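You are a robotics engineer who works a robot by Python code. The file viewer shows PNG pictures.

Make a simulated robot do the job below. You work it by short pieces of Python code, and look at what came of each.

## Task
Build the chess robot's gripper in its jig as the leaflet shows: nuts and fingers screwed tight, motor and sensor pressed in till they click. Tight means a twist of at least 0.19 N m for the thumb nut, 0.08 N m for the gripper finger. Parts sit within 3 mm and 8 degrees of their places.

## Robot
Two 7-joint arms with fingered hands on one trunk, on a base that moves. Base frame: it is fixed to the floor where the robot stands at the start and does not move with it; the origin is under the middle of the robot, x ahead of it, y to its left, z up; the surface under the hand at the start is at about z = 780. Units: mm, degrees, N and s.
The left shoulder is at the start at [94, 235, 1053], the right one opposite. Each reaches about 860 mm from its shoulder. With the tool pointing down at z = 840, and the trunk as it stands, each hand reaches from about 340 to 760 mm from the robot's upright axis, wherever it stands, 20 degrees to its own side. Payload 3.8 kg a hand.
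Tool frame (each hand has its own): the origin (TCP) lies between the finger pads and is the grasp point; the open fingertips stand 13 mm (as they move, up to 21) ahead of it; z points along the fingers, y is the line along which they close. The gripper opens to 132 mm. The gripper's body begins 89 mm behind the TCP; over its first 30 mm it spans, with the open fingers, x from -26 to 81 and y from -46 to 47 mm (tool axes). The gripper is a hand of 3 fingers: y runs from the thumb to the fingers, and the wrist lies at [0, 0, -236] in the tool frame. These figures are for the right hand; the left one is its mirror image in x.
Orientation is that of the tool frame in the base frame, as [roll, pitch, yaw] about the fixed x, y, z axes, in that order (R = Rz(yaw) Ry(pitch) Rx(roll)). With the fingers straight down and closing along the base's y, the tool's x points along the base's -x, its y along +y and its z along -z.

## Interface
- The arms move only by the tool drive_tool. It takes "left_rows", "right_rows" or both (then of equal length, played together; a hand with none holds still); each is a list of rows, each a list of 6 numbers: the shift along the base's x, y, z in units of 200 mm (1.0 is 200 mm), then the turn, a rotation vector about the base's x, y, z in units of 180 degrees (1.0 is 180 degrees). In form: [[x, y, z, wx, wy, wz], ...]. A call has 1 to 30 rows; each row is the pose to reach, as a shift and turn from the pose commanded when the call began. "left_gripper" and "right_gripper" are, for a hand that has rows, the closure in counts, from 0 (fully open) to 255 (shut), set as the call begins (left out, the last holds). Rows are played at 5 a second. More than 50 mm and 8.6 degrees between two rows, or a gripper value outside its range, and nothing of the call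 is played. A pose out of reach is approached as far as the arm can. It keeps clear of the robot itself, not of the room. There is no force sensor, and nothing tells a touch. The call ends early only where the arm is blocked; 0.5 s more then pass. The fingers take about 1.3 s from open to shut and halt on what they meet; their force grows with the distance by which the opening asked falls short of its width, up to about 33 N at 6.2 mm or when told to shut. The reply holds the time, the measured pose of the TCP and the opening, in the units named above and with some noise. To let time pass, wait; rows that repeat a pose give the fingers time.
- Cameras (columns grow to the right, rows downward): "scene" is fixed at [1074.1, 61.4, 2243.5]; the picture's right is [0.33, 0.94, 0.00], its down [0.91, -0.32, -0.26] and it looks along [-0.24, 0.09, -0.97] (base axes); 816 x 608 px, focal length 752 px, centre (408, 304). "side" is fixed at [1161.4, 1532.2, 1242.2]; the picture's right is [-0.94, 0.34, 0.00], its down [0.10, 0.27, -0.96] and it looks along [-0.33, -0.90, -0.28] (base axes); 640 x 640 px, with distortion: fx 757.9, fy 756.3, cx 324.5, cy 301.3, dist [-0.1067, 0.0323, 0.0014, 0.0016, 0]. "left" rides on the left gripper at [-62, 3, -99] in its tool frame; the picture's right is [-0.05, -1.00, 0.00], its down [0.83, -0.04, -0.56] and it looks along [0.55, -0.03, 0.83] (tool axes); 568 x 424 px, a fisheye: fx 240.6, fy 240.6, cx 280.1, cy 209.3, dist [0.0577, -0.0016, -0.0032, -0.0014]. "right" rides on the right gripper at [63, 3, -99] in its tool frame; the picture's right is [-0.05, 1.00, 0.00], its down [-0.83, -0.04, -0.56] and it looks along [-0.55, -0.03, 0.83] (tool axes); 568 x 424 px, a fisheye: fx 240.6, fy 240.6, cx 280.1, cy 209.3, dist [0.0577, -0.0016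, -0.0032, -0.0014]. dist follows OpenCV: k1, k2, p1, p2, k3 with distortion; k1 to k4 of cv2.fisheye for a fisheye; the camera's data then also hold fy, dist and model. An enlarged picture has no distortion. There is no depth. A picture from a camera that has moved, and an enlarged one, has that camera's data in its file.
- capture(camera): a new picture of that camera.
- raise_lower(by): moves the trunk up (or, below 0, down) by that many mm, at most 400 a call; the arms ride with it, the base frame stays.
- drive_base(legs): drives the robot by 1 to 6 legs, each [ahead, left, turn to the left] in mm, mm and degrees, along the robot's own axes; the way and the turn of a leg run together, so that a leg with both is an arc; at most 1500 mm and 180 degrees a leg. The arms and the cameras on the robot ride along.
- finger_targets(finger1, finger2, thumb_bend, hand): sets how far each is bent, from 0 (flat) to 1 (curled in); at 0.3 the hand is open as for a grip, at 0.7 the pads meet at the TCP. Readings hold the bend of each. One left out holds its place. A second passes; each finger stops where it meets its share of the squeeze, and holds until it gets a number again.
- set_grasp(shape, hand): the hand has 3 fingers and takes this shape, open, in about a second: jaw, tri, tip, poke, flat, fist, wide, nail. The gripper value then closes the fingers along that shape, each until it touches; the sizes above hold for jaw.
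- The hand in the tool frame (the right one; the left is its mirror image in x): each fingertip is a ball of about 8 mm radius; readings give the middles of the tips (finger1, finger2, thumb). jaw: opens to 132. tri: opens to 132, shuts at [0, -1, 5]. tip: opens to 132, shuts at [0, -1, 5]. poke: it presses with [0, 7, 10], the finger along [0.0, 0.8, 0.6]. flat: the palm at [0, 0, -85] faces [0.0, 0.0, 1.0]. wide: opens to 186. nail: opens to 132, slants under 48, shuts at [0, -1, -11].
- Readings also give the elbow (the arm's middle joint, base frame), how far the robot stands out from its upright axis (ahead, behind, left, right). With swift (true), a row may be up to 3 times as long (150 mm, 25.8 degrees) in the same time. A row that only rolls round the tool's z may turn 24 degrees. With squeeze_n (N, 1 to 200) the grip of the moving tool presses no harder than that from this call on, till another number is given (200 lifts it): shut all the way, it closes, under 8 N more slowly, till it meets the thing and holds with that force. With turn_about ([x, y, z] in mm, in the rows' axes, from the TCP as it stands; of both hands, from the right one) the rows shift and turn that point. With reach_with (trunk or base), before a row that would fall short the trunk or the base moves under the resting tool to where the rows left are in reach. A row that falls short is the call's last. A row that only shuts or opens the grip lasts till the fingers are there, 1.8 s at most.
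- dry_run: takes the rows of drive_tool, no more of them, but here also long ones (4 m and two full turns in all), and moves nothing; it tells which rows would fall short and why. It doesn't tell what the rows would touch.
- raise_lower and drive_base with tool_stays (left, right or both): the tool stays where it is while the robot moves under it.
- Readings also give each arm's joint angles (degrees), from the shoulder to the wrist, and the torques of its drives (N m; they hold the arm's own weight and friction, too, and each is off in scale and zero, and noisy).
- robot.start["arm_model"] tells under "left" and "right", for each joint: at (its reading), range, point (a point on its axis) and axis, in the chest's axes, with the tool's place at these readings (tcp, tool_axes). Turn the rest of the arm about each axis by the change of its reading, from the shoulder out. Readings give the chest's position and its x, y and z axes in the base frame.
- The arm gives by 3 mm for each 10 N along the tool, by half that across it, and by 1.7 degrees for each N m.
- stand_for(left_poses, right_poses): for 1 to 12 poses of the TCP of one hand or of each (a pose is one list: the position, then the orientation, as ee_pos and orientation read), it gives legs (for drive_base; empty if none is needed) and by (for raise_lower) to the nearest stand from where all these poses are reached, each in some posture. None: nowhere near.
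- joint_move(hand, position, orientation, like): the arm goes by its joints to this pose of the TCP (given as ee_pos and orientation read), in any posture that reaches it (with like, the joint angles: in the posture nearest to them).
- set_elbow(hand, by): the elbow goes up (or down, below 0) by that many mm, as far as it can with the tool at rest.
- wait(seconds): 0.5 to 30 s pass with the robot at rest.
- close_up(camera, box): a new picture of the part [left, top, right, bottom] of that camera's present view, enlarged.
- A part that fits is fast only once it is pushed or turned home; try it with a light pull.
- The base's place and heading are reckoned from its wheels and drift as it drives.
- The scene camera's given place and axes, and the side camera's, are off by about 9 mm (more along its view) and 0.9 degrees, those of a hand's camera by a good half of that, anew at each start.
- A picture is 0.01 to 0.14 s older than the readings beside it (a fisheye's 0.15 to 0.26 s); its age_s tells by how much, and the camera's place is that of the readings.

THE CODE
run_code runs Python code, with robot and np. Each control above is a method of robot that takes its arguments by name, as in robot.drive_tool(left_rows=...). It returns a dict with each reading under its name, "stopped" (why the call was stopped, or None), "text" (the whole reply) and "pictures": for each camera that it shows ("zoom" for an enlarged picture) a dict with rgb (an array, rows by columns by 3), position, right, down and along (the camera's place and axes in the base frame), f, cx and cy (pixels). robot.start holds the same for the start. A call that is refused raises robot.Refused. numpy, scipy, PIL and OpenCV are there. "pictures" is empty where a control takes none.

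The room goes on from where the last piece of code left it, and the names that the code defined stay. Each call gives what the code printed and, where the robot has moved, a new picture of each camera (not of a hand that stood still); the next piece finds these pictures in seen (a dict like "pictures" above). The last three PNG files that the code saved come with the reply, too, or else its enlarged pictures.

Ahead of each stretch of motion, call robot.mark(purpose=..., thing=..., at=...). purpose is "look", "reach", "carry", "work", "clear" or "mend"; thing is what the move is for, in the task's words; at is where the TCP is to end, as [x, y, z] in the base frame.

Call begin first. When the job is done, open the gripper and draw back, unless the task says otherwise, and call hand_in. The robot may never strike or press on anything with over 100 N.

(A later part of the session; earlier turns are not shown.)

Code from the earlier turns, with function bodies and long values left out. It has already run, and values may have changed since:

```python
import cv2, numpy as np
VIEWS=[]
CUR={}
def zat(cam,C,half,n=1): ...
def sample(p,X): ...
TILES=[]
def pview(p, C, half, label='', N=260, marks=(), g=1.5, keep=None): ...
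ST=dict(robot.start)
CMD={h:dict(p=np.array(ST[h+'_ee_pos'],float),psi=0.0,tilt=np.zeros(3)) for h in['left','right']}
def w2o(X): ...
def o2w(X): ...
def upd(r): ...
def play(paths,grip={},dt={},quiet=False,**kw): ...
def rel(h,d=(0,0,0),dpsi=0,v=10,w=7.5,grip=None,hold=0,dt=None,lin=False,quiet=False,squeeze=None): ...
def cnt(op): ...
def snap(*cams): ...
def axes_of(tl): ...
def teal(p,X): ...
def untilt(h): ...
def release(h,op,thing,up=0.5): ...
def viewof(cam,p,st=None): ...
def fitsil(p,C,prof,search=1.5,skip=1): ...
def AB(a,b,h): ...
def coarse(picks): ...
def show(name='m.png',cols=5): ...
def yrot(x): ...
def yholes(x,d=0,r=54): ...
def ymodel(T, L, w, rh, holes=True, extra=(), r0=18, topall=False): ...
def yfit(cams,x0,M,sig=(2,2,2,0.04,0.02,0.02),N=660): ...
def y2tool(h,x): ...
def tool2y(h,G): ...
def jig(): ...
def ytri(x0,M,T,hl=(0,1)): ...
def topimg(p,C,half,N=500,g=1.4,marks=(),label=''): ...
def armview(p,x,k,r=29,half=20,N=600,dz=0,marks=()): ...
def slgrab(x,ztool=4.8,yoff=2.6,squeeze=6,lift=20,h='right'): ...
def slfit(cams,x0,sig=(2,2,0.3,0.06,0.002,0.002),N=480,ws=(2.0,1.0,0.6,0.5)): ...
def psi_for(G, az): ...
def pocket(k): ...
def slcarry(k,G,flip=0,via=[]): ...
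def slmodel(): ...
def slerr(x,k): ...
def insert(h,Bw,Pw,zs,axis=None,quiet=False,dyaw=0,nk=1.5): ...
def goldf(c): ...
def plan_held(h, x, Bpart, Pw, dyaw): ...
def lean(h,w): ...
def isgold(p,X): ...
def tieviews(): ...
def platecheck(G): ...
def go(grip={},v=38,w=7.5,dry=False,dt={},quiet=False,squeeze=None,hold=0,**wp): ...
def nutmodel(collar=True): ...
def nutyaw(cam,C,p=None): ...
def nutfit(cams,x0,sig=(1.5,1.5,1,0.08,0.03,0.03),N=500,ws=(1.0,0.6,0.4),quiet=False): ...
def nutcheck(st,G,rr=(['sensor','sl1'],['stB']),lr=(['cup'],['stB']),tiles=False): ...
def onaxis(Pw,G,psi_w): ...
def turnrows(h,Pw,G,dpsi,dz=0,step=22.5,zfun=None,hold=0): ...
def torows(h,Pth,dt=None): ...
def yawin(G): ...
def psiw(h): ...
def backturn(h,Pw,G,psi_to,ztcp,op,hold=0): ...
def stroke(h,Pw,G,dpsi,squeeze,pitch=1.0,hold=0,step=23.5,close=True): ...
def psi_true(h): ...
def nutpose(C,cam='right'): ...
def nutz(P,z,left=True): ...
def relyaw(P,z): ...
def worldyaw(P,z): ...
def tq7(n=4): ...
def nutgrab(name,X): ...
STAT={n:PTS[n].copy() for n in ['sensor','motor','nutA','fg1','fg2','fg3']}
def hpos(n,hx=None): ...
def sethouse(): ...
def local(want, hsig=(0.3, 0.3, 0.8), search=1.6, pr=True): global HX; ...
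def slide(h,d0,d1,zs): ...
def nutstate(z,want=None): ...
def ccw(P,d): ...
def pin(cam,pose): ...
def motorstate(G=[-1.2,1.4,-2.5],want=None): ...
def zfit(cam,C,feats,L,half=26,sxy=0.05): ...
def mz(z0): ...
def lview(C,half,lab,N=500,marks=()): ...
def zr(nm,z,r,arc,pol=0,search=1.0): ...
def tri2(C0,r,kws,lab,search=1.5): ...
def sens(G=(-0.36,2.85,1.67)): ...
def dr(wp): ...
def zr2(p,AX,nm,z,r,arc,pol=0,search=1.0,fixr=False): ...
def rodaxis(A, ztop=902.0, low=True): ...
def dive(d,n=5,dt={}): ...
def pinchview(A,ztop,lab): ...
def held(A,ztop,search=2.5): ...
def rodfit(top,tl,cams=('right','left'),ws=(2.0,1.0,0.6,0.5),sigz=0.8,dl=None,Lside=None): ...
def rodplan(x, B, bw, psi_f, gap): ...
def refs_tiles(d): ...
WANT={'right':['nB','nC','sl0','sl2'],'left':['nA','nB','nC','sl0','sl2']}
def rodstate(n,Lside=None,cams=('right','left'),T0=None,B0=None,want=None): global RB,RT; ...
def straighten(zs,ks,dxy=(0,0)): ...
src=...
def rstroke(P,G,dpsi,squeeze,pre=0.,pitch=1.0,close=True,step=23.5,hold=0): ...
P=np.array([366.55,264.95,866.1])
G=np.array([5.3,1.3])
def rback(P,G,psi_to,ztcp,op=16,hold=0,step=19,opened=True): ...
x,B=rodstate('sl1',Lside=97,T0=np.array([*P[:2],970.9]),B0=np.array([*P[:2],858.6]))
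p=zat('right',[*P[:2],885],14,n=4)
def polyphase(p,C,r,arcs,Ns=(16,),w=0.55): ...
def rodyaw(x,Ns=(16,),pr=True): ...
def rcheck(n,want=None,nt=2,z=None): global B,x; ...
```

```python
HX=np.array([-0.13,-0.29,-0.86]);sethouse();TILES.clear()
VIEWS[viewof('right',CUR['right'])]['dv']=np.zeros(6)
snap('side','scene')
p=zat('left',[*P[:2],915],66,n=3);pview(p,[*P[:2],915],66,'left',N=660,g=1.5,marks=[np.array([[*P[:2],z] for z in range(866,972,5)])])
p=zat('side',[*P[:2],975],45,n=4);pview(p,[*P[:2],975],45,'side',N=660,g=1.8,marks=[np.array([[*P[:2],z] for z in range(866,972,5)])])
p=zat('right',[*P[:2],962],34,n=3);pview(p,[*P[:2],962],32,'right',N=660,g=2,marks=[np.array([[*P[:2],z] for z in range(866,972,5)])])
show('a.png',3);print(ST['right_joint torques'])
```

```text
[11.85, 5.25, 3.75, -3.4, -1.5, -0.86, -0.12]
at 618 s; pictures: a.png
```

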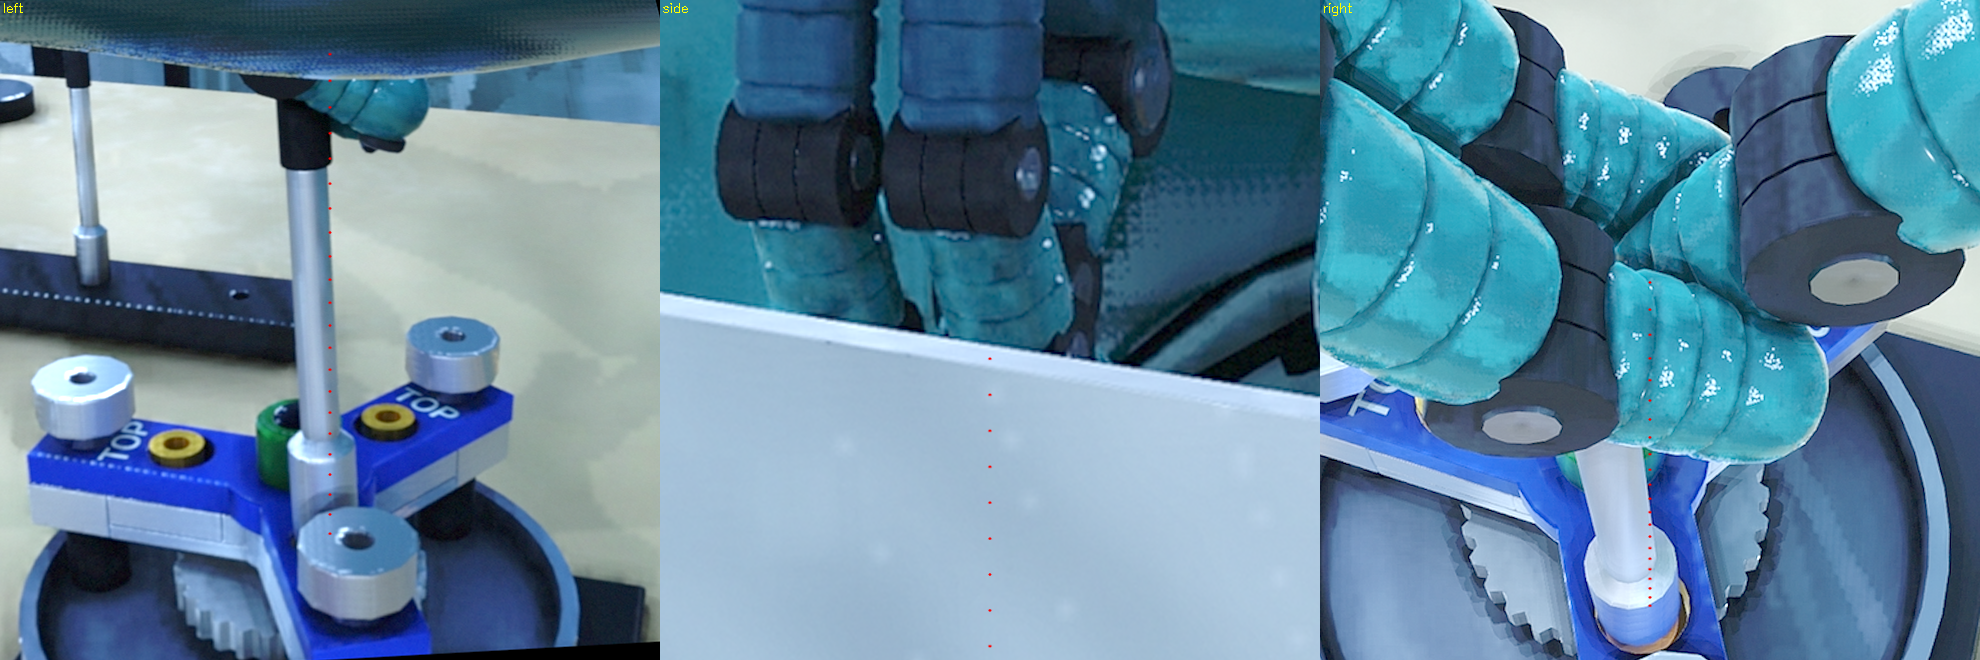

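```python
robot.mark(purpose='mend',thing='gripper finger',at=[float(q) for q in o2w(CMD['right']['p'])])
rel('right',[0,0,0],grip=cnt(18),hold=3)
snap('right','left');TILES.clear();refs_tiles({'right':['nA','nB','nC','sl0','sl2']});
p=zat('left',[*P[:2],915],66,n=3);pview(p,[*P[:2],915],66,'left',N=660,g=1.5,marks=[np.array([[*P[:2],z] for z in range(866,972,5)])]);show('b.png',3)
x,B=rodstate('sl1',Lside=97,want={'right':['nB'],'left':WANT['left']},T0=np.array([*P[:2],970.4]),B0=np.array([*P[:2],858.1]));o=rodyaw(x);show('a.png',5)
```

```text
right tcp [369.79 260.34 964.1 ] psi -52.20 err [1.16 0.49 1.17] tilt [-0.18 -0.26] open 18.8
   q [146.3, 58.7, -90.0, 115.6, 119.1, -82.4, 98.3] tq [12.37, 1.82, 4.86, -2.54, 0.18, -0.09, -0.12] tips [[12.4, 17.7, 7.0], [-11.9, 17.2, 4.7], [-0.4, -18.0, 3.8]] elbow [549.5, 30.5, 1224.4]
housing [-0.14 -0.33 -0.98] off: [] median 0.05
top [366.69 264.85 970.62] tip [366.76 264.64 858.32] lean deg [-0.04  0.11] | in tool top [ 5.55  1.   -7.55] tip [  5.43   1.41 104.75]
tip-boss [ 0.19 -0.25 -7.77] top-boss [  0.11  -0.04 104.53] gap 0.53 arm err [ 0.49 -0.15  0.16]
yaw collar [(16, 0.057, 10.5, 0.014)] rim [(16, 0.03, 11.0, 0.012)] low [(16, 0.037, 9.8, 0.01)]
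at 620 s; pictures: scene, right, side, b.png, a.png
```

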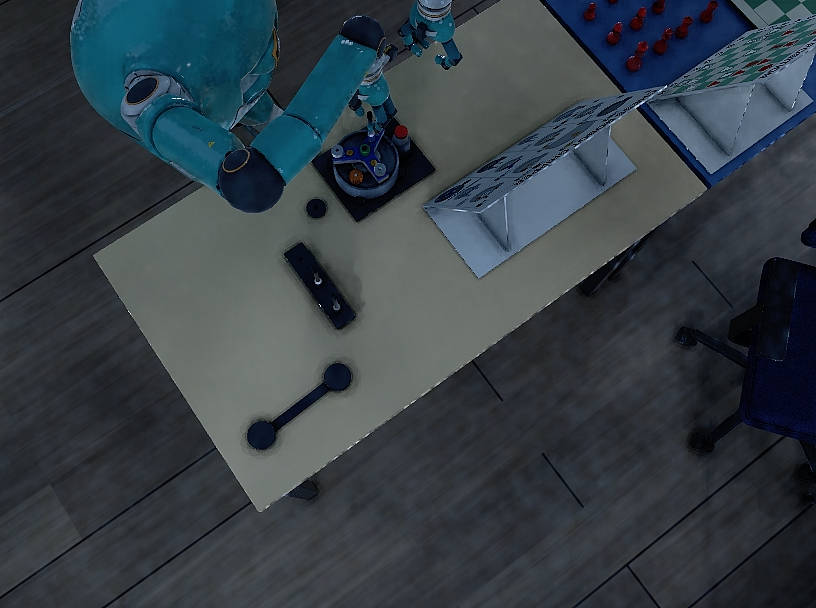

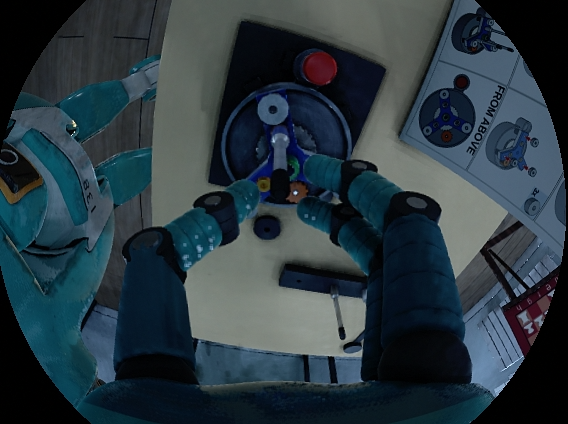

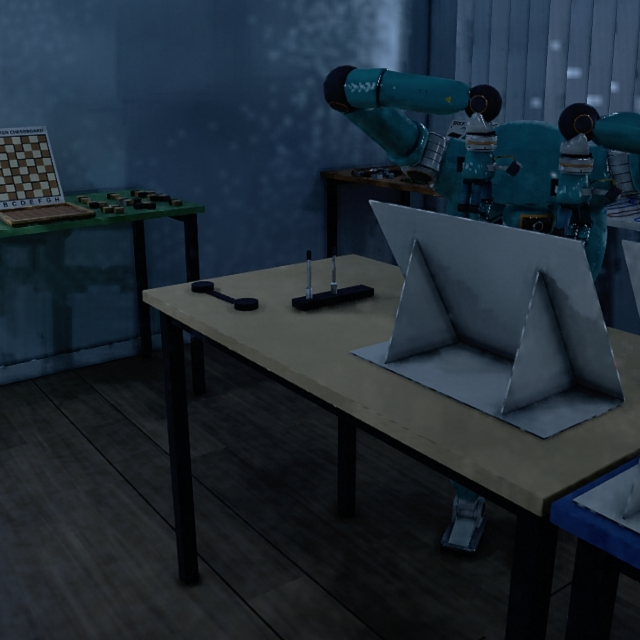

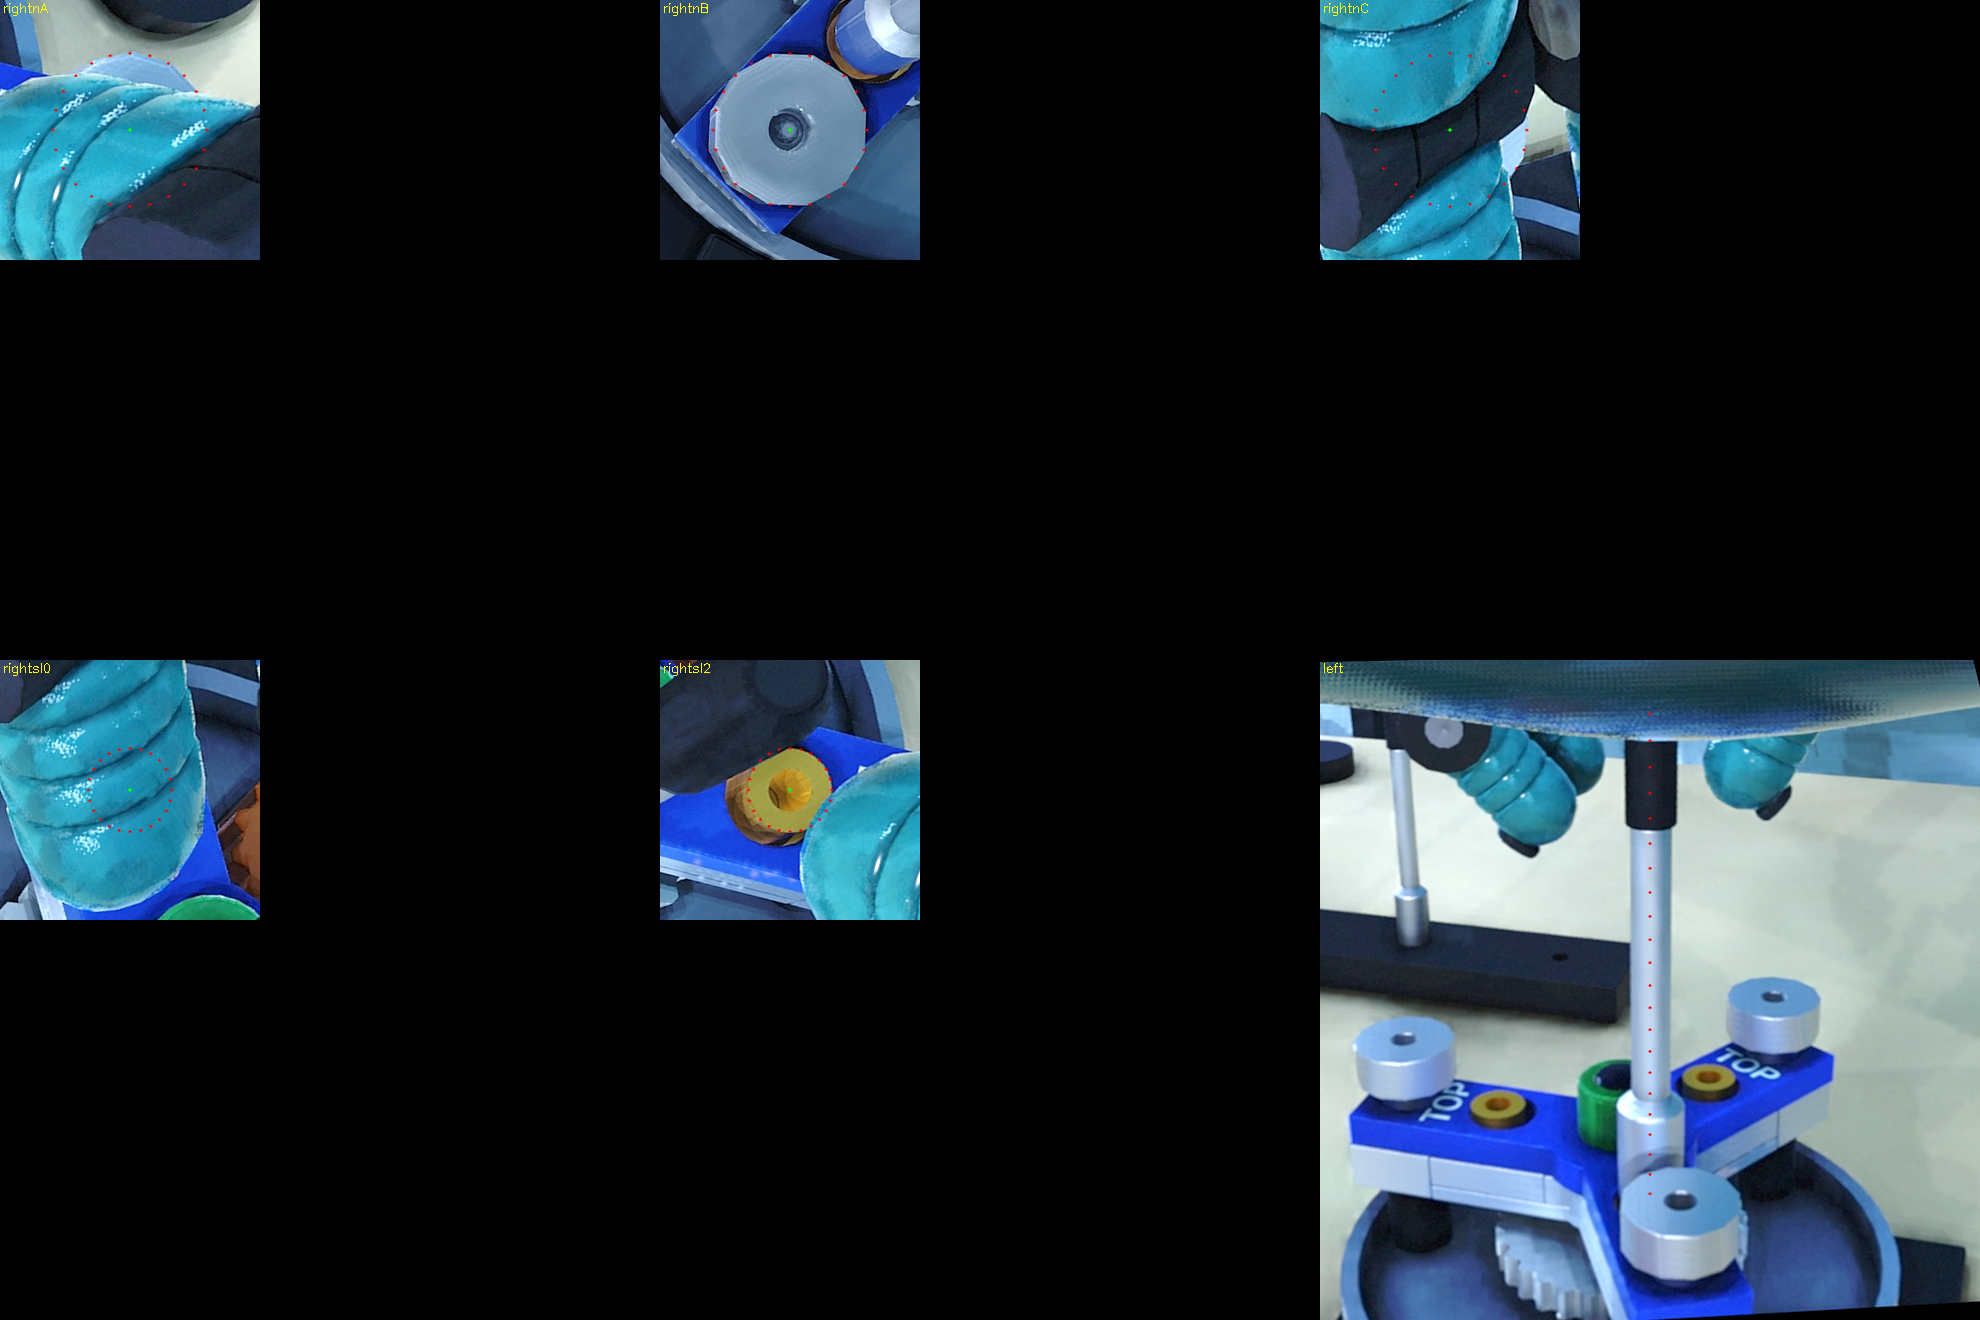

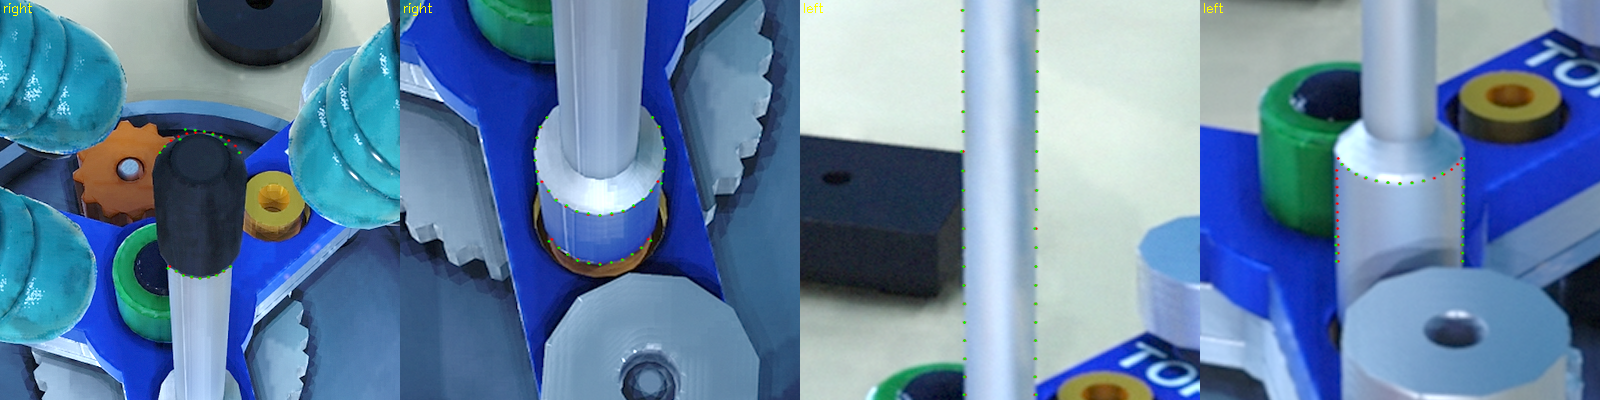

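```python
robot.mark(purpose='work',thing='gripper finger',at=[361.,262.,963.])
P=np.array([366.55,264.85,866.1]);G=np.array([6.0,-0.4])
rback(P,G,216,962.9,hold=2,step=17)
TILES.clear();x,B=rodstate('sl1',Lside=97,T0=np.array([*P[:2],970.5]),B0=np.array([*P[:2],858.2]));o=rodyaw(x);print('hand',psi_true('right'))
# the collar's length, on a finger in the rack
snap('side');TILES.clear()
for n in ['fg2','fg3']:
    A=STAT[n];p=zat('side',[A[0],A[1],808],20,n=6);pview(p,[A[0],A[1],808],18,n,N=720,g=1.3)
    d=np.array([A[0],A[1],808])-p['position'];print('elev',np.degrees(np.arcsin(-d[2]/np.linalg.norm(d))))
show('a.png',2)
```

```text
Traceback (most recent call last):
  File "code244", line 3, in <module>
    rback(P,G,216,962.9,hold=2,step=17)
    ~~~~~^^^^^^^^^^^^^^^^^^^^^^^^^^^^^^
  File "code236", line 7, in rback
    play({'right':rows},{} if opened else {'right':cnt(op)},quiet=True)
    ~~~~^^^^^^^^^^^^^^^^^^^^^^^^^^^^^^^^^^^^^^^^^^^^^^^^^^^^^^^^^^^^^^^
  File "code16", line 53, in play
    r=upd(robot.drive_tool(**a,**kw))
          ~~~~~~~~~~~~~~~~^^^^^^^^^^
Refused: row 2 steps farther than a row can; nothing moved
at 620 s; pictures: scene, side
```

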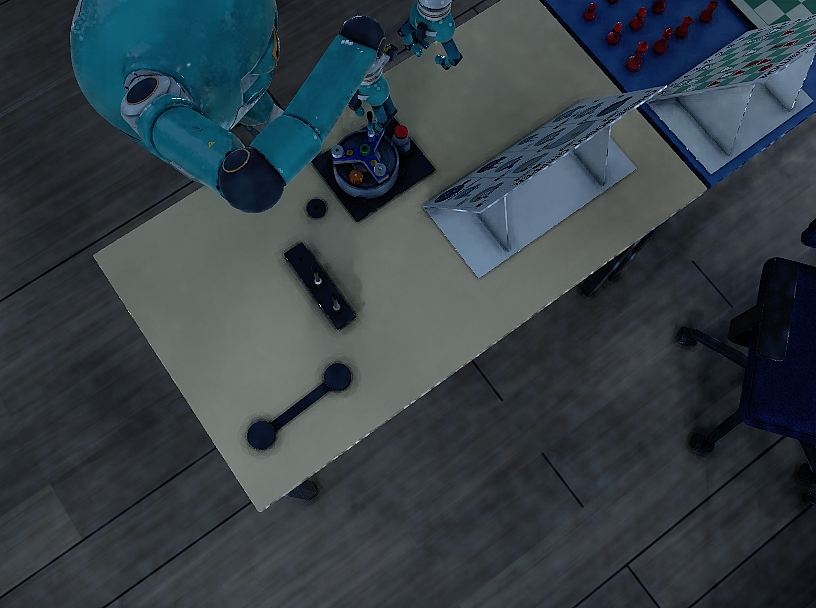

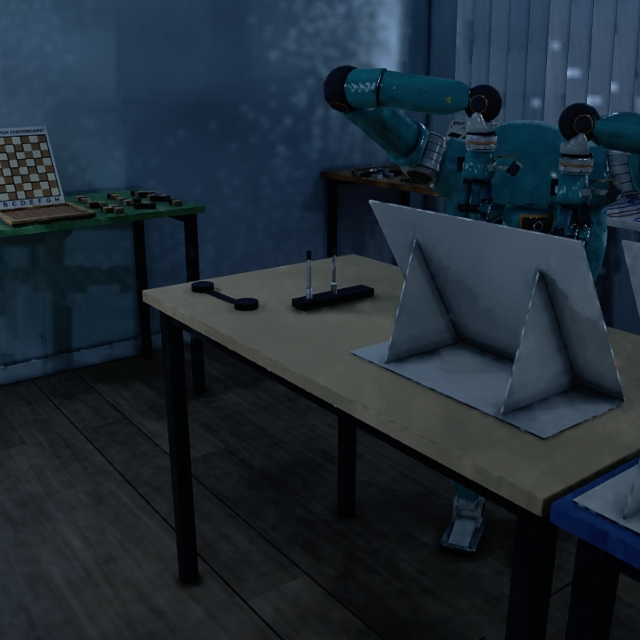

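```python
_turnrows=turnrows
def turnrows(h,Pw,G,dpsi,dz=0,step=22.5,zfun=None,hold=0):
    while True:
        rows=_turnrows(h,Pw,G,dpsi,dz,step,zfun,hold);a=np.vstack([[*CMD[h]['p'],CMD[h]['psi']],rows]);d=np.diff(a,axis=0)
        if np.all((np.linalg.norm(d[:,:3],axis=1)<1.93)|(abs(d[:,3])<8.4)): return rows
        step-=0.5
snap('side');TILES.clear()
for n in ['fg2','fg3']:
    A=STAT[n];p=zat('side',[A[0],A[1],808],20,n=6);pview(p,[A[0],A[1],808],18,n,N=720,g=1.3)
    d=np.array([A[0],A[1],808])-p['position'];print('elev',np.degrees(np.arcsin(-d[2]/np.linalg.norm(d))))
    im=TILES[-1].astype(float).mean(2);col=im[:,330:390].mean(1);g=np.convolve(np.gradient(col),np.ones(7)/7,'same');pk=[i for i in range(30,690) if abs(g[i])==abs(g[i-12:i+13]).max() and abs(g[i])>0.6];print([(i,round(g[i],1)) for i in pk])
show('a.png',2)
```

```text
elev 15.47039444482435
[(110, np.float64(0.6)), (162, np.float64(1.4)), (175, np.float64(-1.3)), (221, np.float64(1.8)), (273, np.float64(1.4)), (325, np.float64(1.0)), (436, np.float64(1.0)), (474, np.float64(-1.0)), (510, np.float64(-1.9)), (564, np.float64(-1.2)), (592, np.float64(-1.0)), (608, np.float64(0.8)), (644, np.float64(0.7))]
elev 15.840450620501969
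[(97, np.float64(5.0)), (128, np.float64(-0.9)), (150, np.float64(1.1)), (177, np.float64(-0.6)), (478, np.float64(-1.1)), (515, np.float64(-2.5)), (598, np.float64(-2.7))]
at 620 s; pictures: a.png
```

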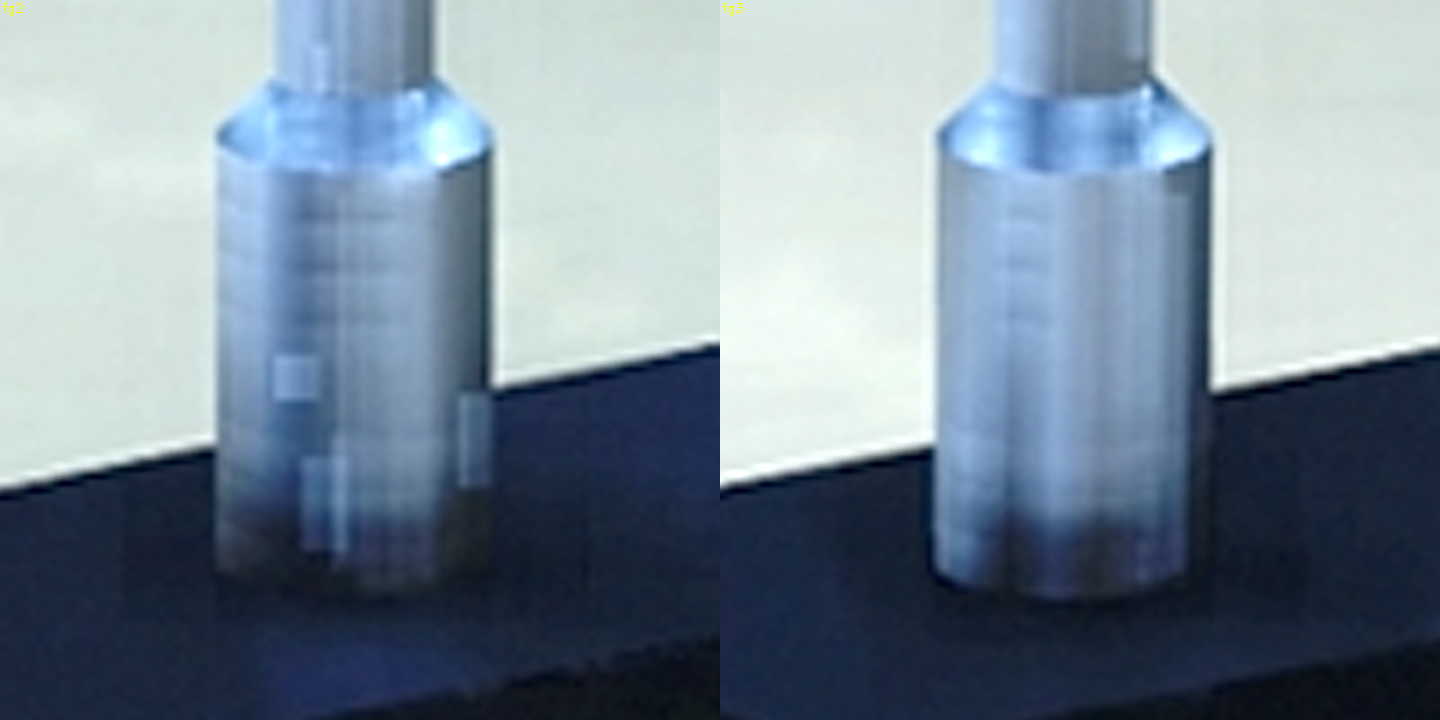

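```python
RFr=[('ring',4.95,4.1,180,60,0),('ring',4.95,20.1,0,45,0),('ring',6.96,82.0,0,125,0),('ring',6.96,104,0,55,0)]
exec(src.replace("('ring',6.96,82.5,0,75,0)","('ring',6.96,82.0,0,75,0)"))
rback(P,G,35,962.7,hold=2,step=17)
snap('right','left');TILES.clear();refs_tiles({'right':['nA','nB','nC','sl0','sl2']});show('b.png',5)
x,B=rodstate('sl1',Lside=97,want={'right':['nB','sl2'],'left':WANT['left']},T0=np.array([*P[:2],970.1]),B0=np.array([*P[:2],857.8]));o=rodyaw(x);print('hand',psi_true('right'));show('a.png',5)
z0=tq7(4)
```

```text
housing [-0.14 -0.34 -0.94] off: [] median 0.10
top [366.95 264.57 970.18] tip [366.7  264.71 857.88] lean deg [ 0.12 -0.07] | in tool top [ 5.39 -0.88 -6.9 ] tip [  5.35  -0.53 105.4 ]
tip-boss [ 0.14 -0.15 -8.21] top-boss [  0.38  -0.29 104.09] gap 0.09 arm err [-0.38 -0.25  0.58]
yaw collar [(16, 0.053, 10.4, 0.017)] rim [(16, 0.041, 10.0, 0.011)] low [(16, 0.037, 10.7, 0.008)]
hand 34.95715138499256
tq7 [-0.12, -0.11, -0.11, -0.09] mean -0.107
at 623 s; pictures: scene, right, side, b.png, a.png
```

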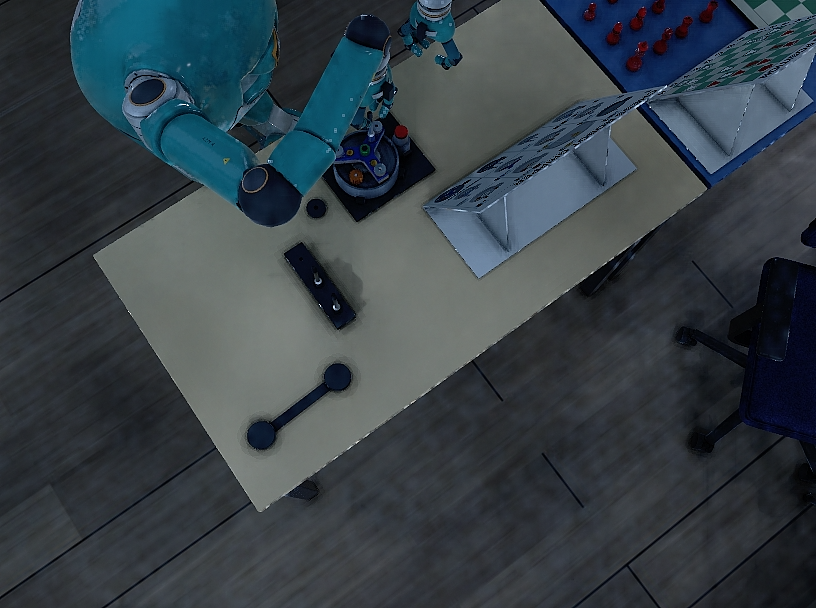

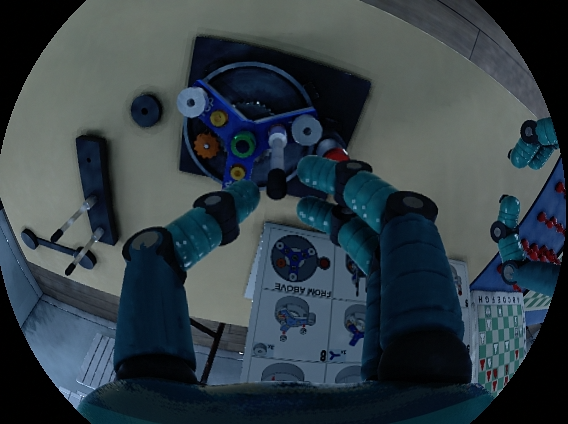

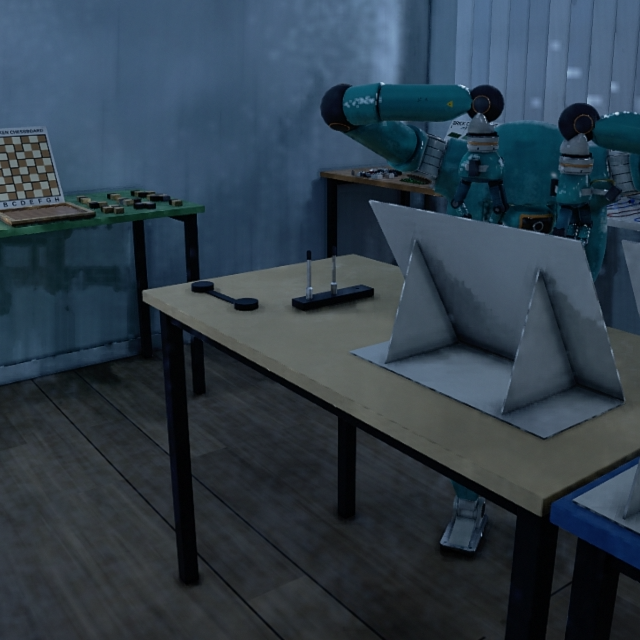

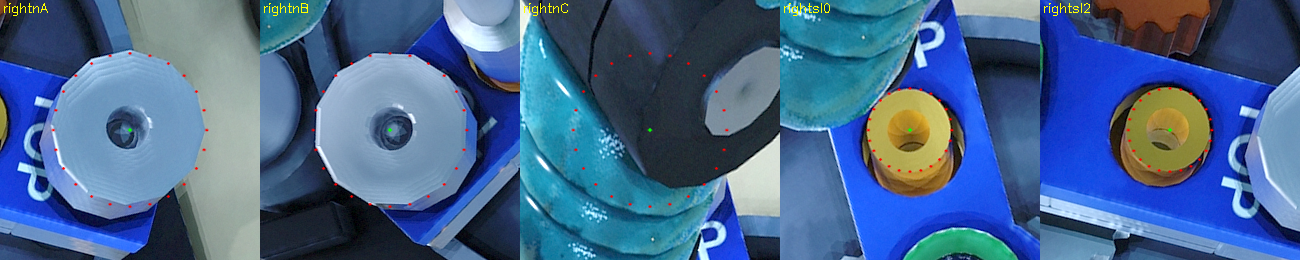

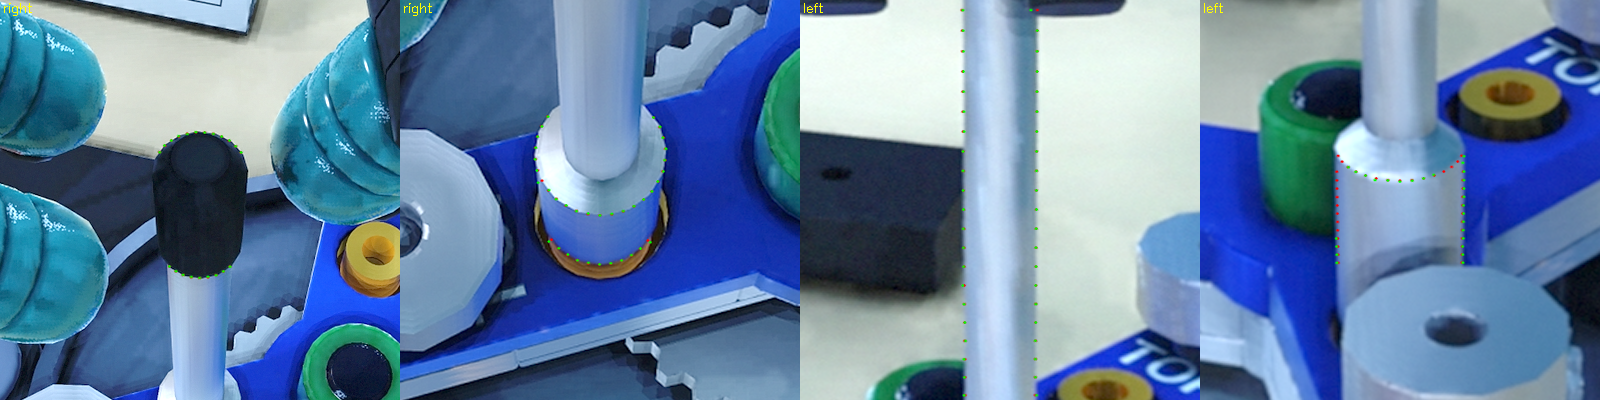

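```python
upd(robot.finger_targets(finger1=0.705,thumb_bend=0.703,hand='right'))
print(ST['right_fingertips'],ST['right_bend'],ST['right_joint torques'],ST['text'][:300])
WR={'right':['nB','sl2'],'left':WANT['left']}
y=rcheck('sl1',WR,z=970.1);pinchview(P,970.1,'pinch');show('a.png',3)
```

```text
[[12.4, 10.4, 5.8], [-11.9, 17.2, 4.7], [0.1, -8.8, 4.7]] [0.69, 0.65, 0.7] [13.75, 3.01, 5.4, -2.28, 0.03, -0.03, -0.16] time_s: 624.6
left_ee_pos: [248.0, 411.0, 933.9]
left_orientation: [179.9, -0.2, -54.8]
left_opening: 23.7
left_shape: nail
left_bend: [0.68, 0.68, 0.52]
left_fingertips: [[-12.2, 19.9, -10.3], [11.7, 20.5, -11.1], [0.8, -21.6, -12.0]]
left_joint angles: [119.1, 63.3, -65.2, 110.6, -75.6, 98.8, 59.4
tq7 [-0.16, -0.17] mean -0.165
housing [-0.16 -0.4  -0.99] off: [] median 0.08
top [366.1  265.91 970.37] tip [366.58 264.73 858.08] lean deg [-0.25  0.6 ] | in tool top [ 5.63  0.84 -7.62] tip [  5.74  -0.24 104.68]
tip-boss [ 0.03 -0.09 -8.02] top-boss [ -0.46   1.09 104.28] gap 0.28 arm err [-0.04 -0.21  0.05]
yaw collar [(16, 0.058, 14.2, 0.014)] rim [(16, 0.045, 12.6, 0.009)] low [(16, 0.037, 15.2, 0.007)]
hand psi 34.8 rod-hand 1.9 [[12.4, 10.4, 5.8], [-11.9, 17.2, 4.7], [0.1, -8.8, 4.7]]
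at 625 s; pictures: scene, right, side, a.png
```

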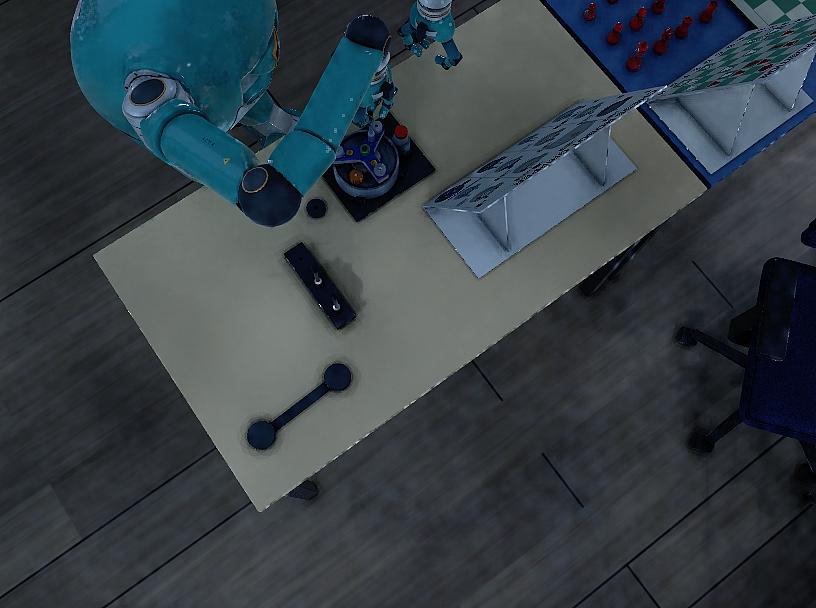

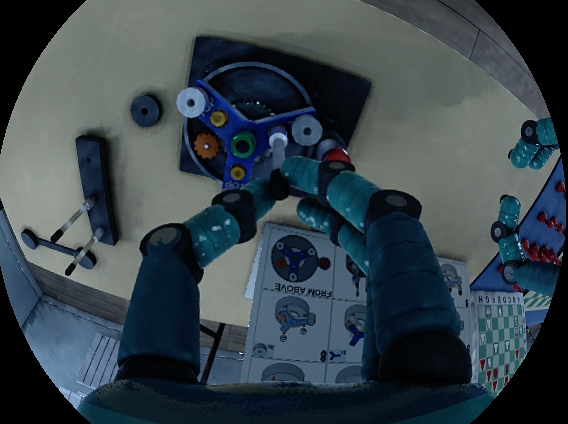

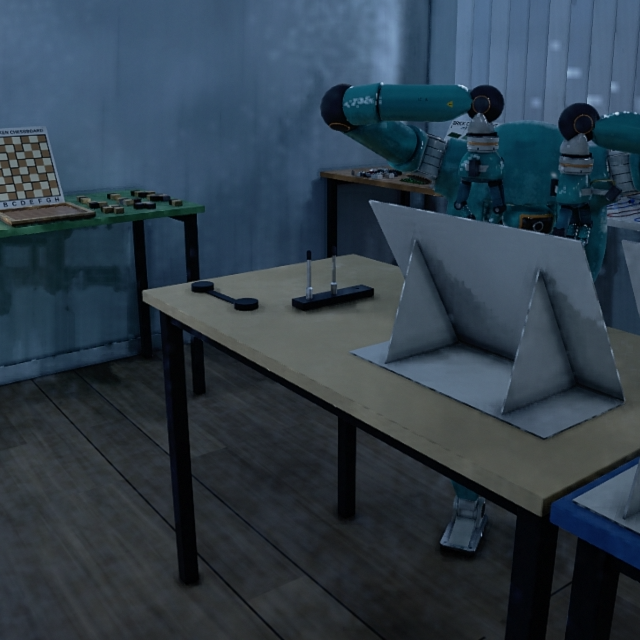

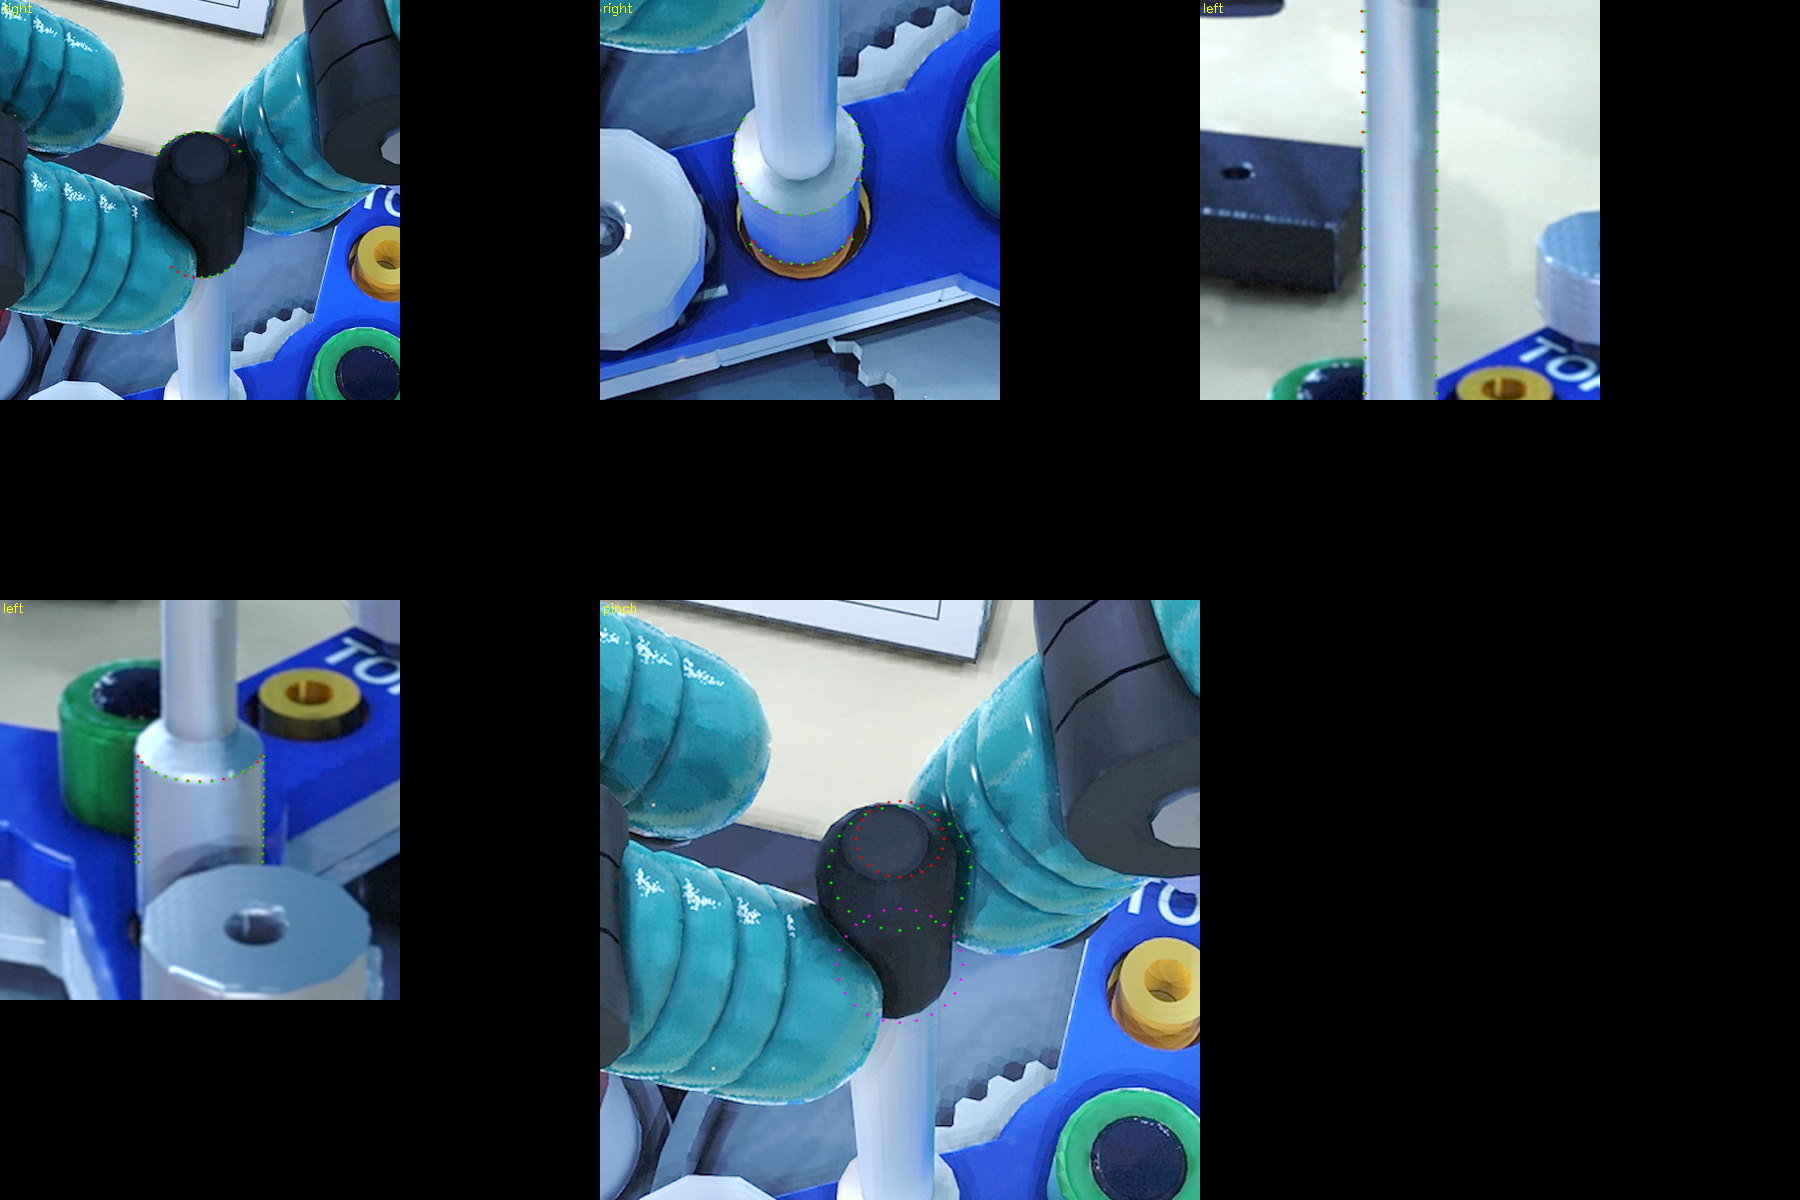

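```python
G=np.array([5.8,-0.1])
def rturn(P,G,dpsi,step=8):
    rows=turnrows('right',P,G,dpsi,0,step=step,hold=1);play({'right':rows},quiet=True)
rturn(P,G,-20)
y=rcheck('sl1',WR,nt=3,z=970.1);show('a.png',4)
```

```text
tq7 [-0.14, -0.12, -0.1] mean -0.120
housing [-0.17 -0.4  -1.  ] off: [] median 0.07
top [366.9  265.24 970.26] tip [366.54 264.76 857.96] lean deg [0.19 0.24] | in tool top [ 4.64  0.   -7.45] tip [  5.15  -0.22 104.85]
tip-boss [-0.02 -0.06 -8.13] top-boss [  0.35   0.41 104.17] gap 0.17 arm err [-0.73 -0.04  0.11]
yaw collar [(16, 0.049, 9.2, 0.013)] rim [(16, 0.043, 9.6, 0.008)] low [(16, 0.036, 9.8, 0.007)]
hand psi 14.7 rod-hand 17.0 [[12.2, 7.7, 5.9], [-11.9, 17.2, 4.7], [-0.2, -10.8, 5.2]]
at 628 s; pictures: scene, right, side, a.png
```

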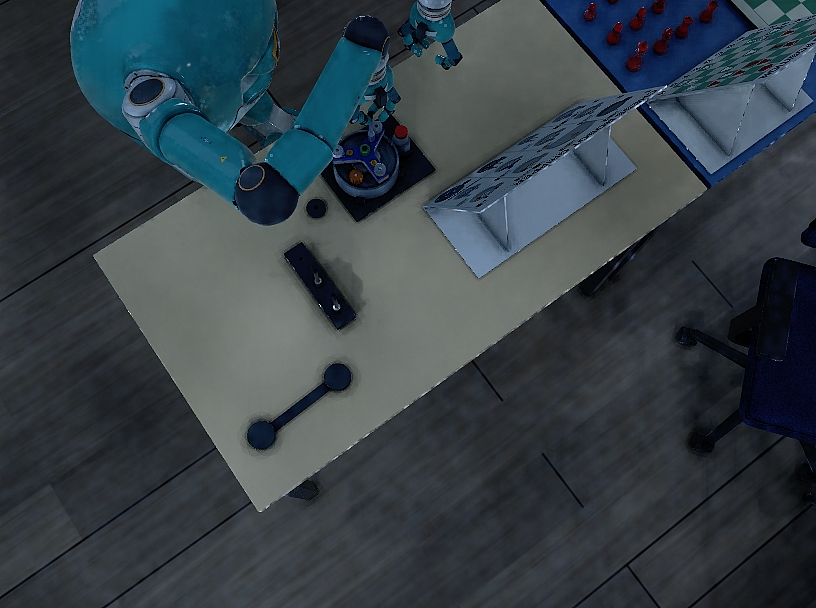

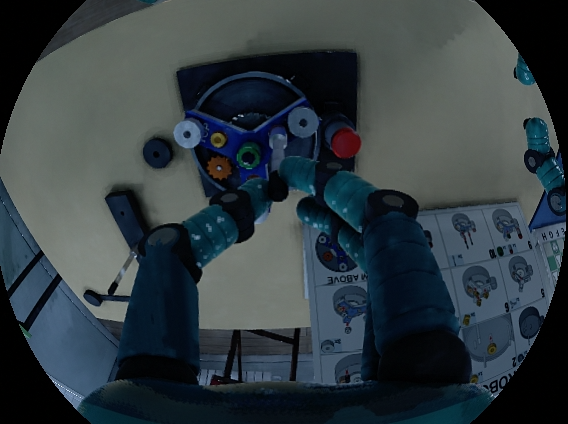

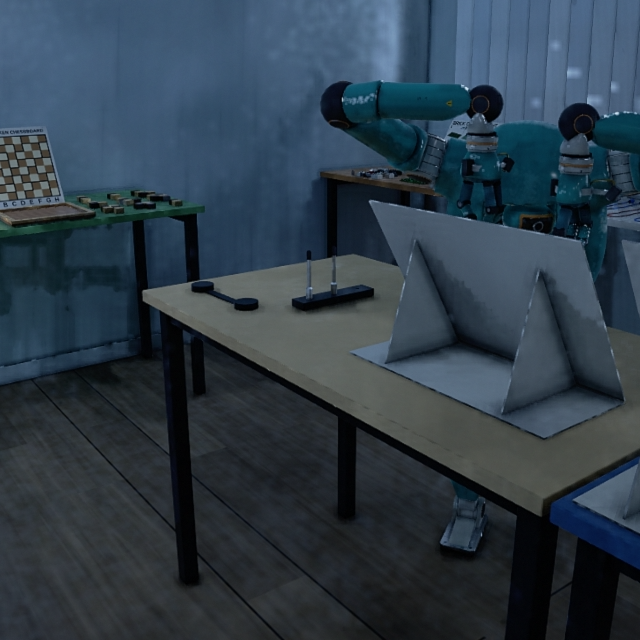

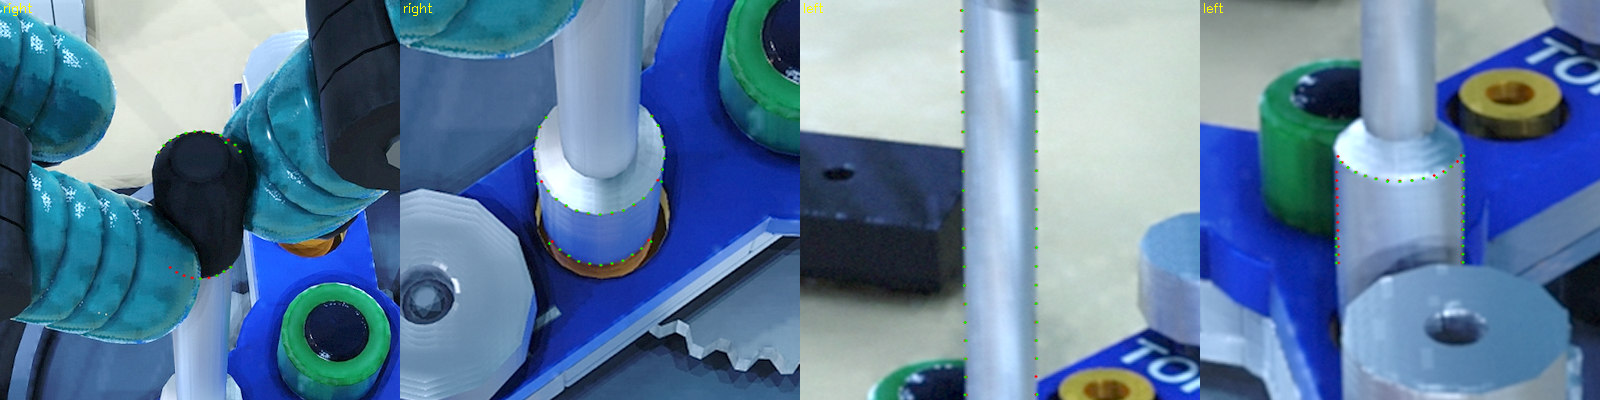

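```python
print(ST['time_s'],psiw('right'),ST['right_fingertips'])
P=np.array([366.6,264.8,866.1]);G=np.array([6.6,1.2])
robot.mark(purpose='work',thing='gripper finger',at=[float(q) for q in o2w(CMD['right']['p'])])
ps=psiw('right');q=np.array([*w2o([*onaxis(P,G,ps),962.6]),CMD['right']['psi']]);c=np.array([*CMD['right']['p'],CMD['right']['psi']])
play({'right':np.array([c,(c+q)/2,q,q])},{'right':cnt(14)},quiet=True)
TILES.clear();x,B=rodstate('sl1',Lside=97,want=WR,T0=np.array([*P[:2],970.1]),B0=np.array([*P[:2],857.8]));o=rodyaw(x);print('hand',psi_true('right'),ST['right_fingertips'],ST['right_joint torques']);show('a.png',4)
```

```text
627.6 14.999999999999996 [[12.2, 7.7, 5.9], [-11.9, 17.2, 4.7], [-0.2, -10.8, 5.2]]
housing [-0.13 -0.56 -0.98] off: [] median 0.09
top [366.64 264.6  970.22] tip [366.6  264.59 857.92] lean deg [0.02 0.01] | in tool top [ 5.89  0.43 -7.76] tip [  6.03   0.58 104.54]
tip-boss [ 0.02 -0.07 -8.17] top-boss [  0.06  -0.05 104.13] gap 0.13 arm err [-0.83  0.32 -0.14]
yaw collar [(16, 0.051, 10.2, 0.017)] rim [(16, 0.038, 9.6, 0.008)] low [(16, 0.034, 10.5, 0.007)]
hand 14.706661663644724 [[12.0, 14.8, 5.6], [-13.0, 15.2, 5.1], [0.0, -15.7, 3.4]] [12.8, 3.02, 5.27, -1.87, 0.1, -0.04, -0.17]
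at 629 s; pictures: scene, right, side, a.png
```

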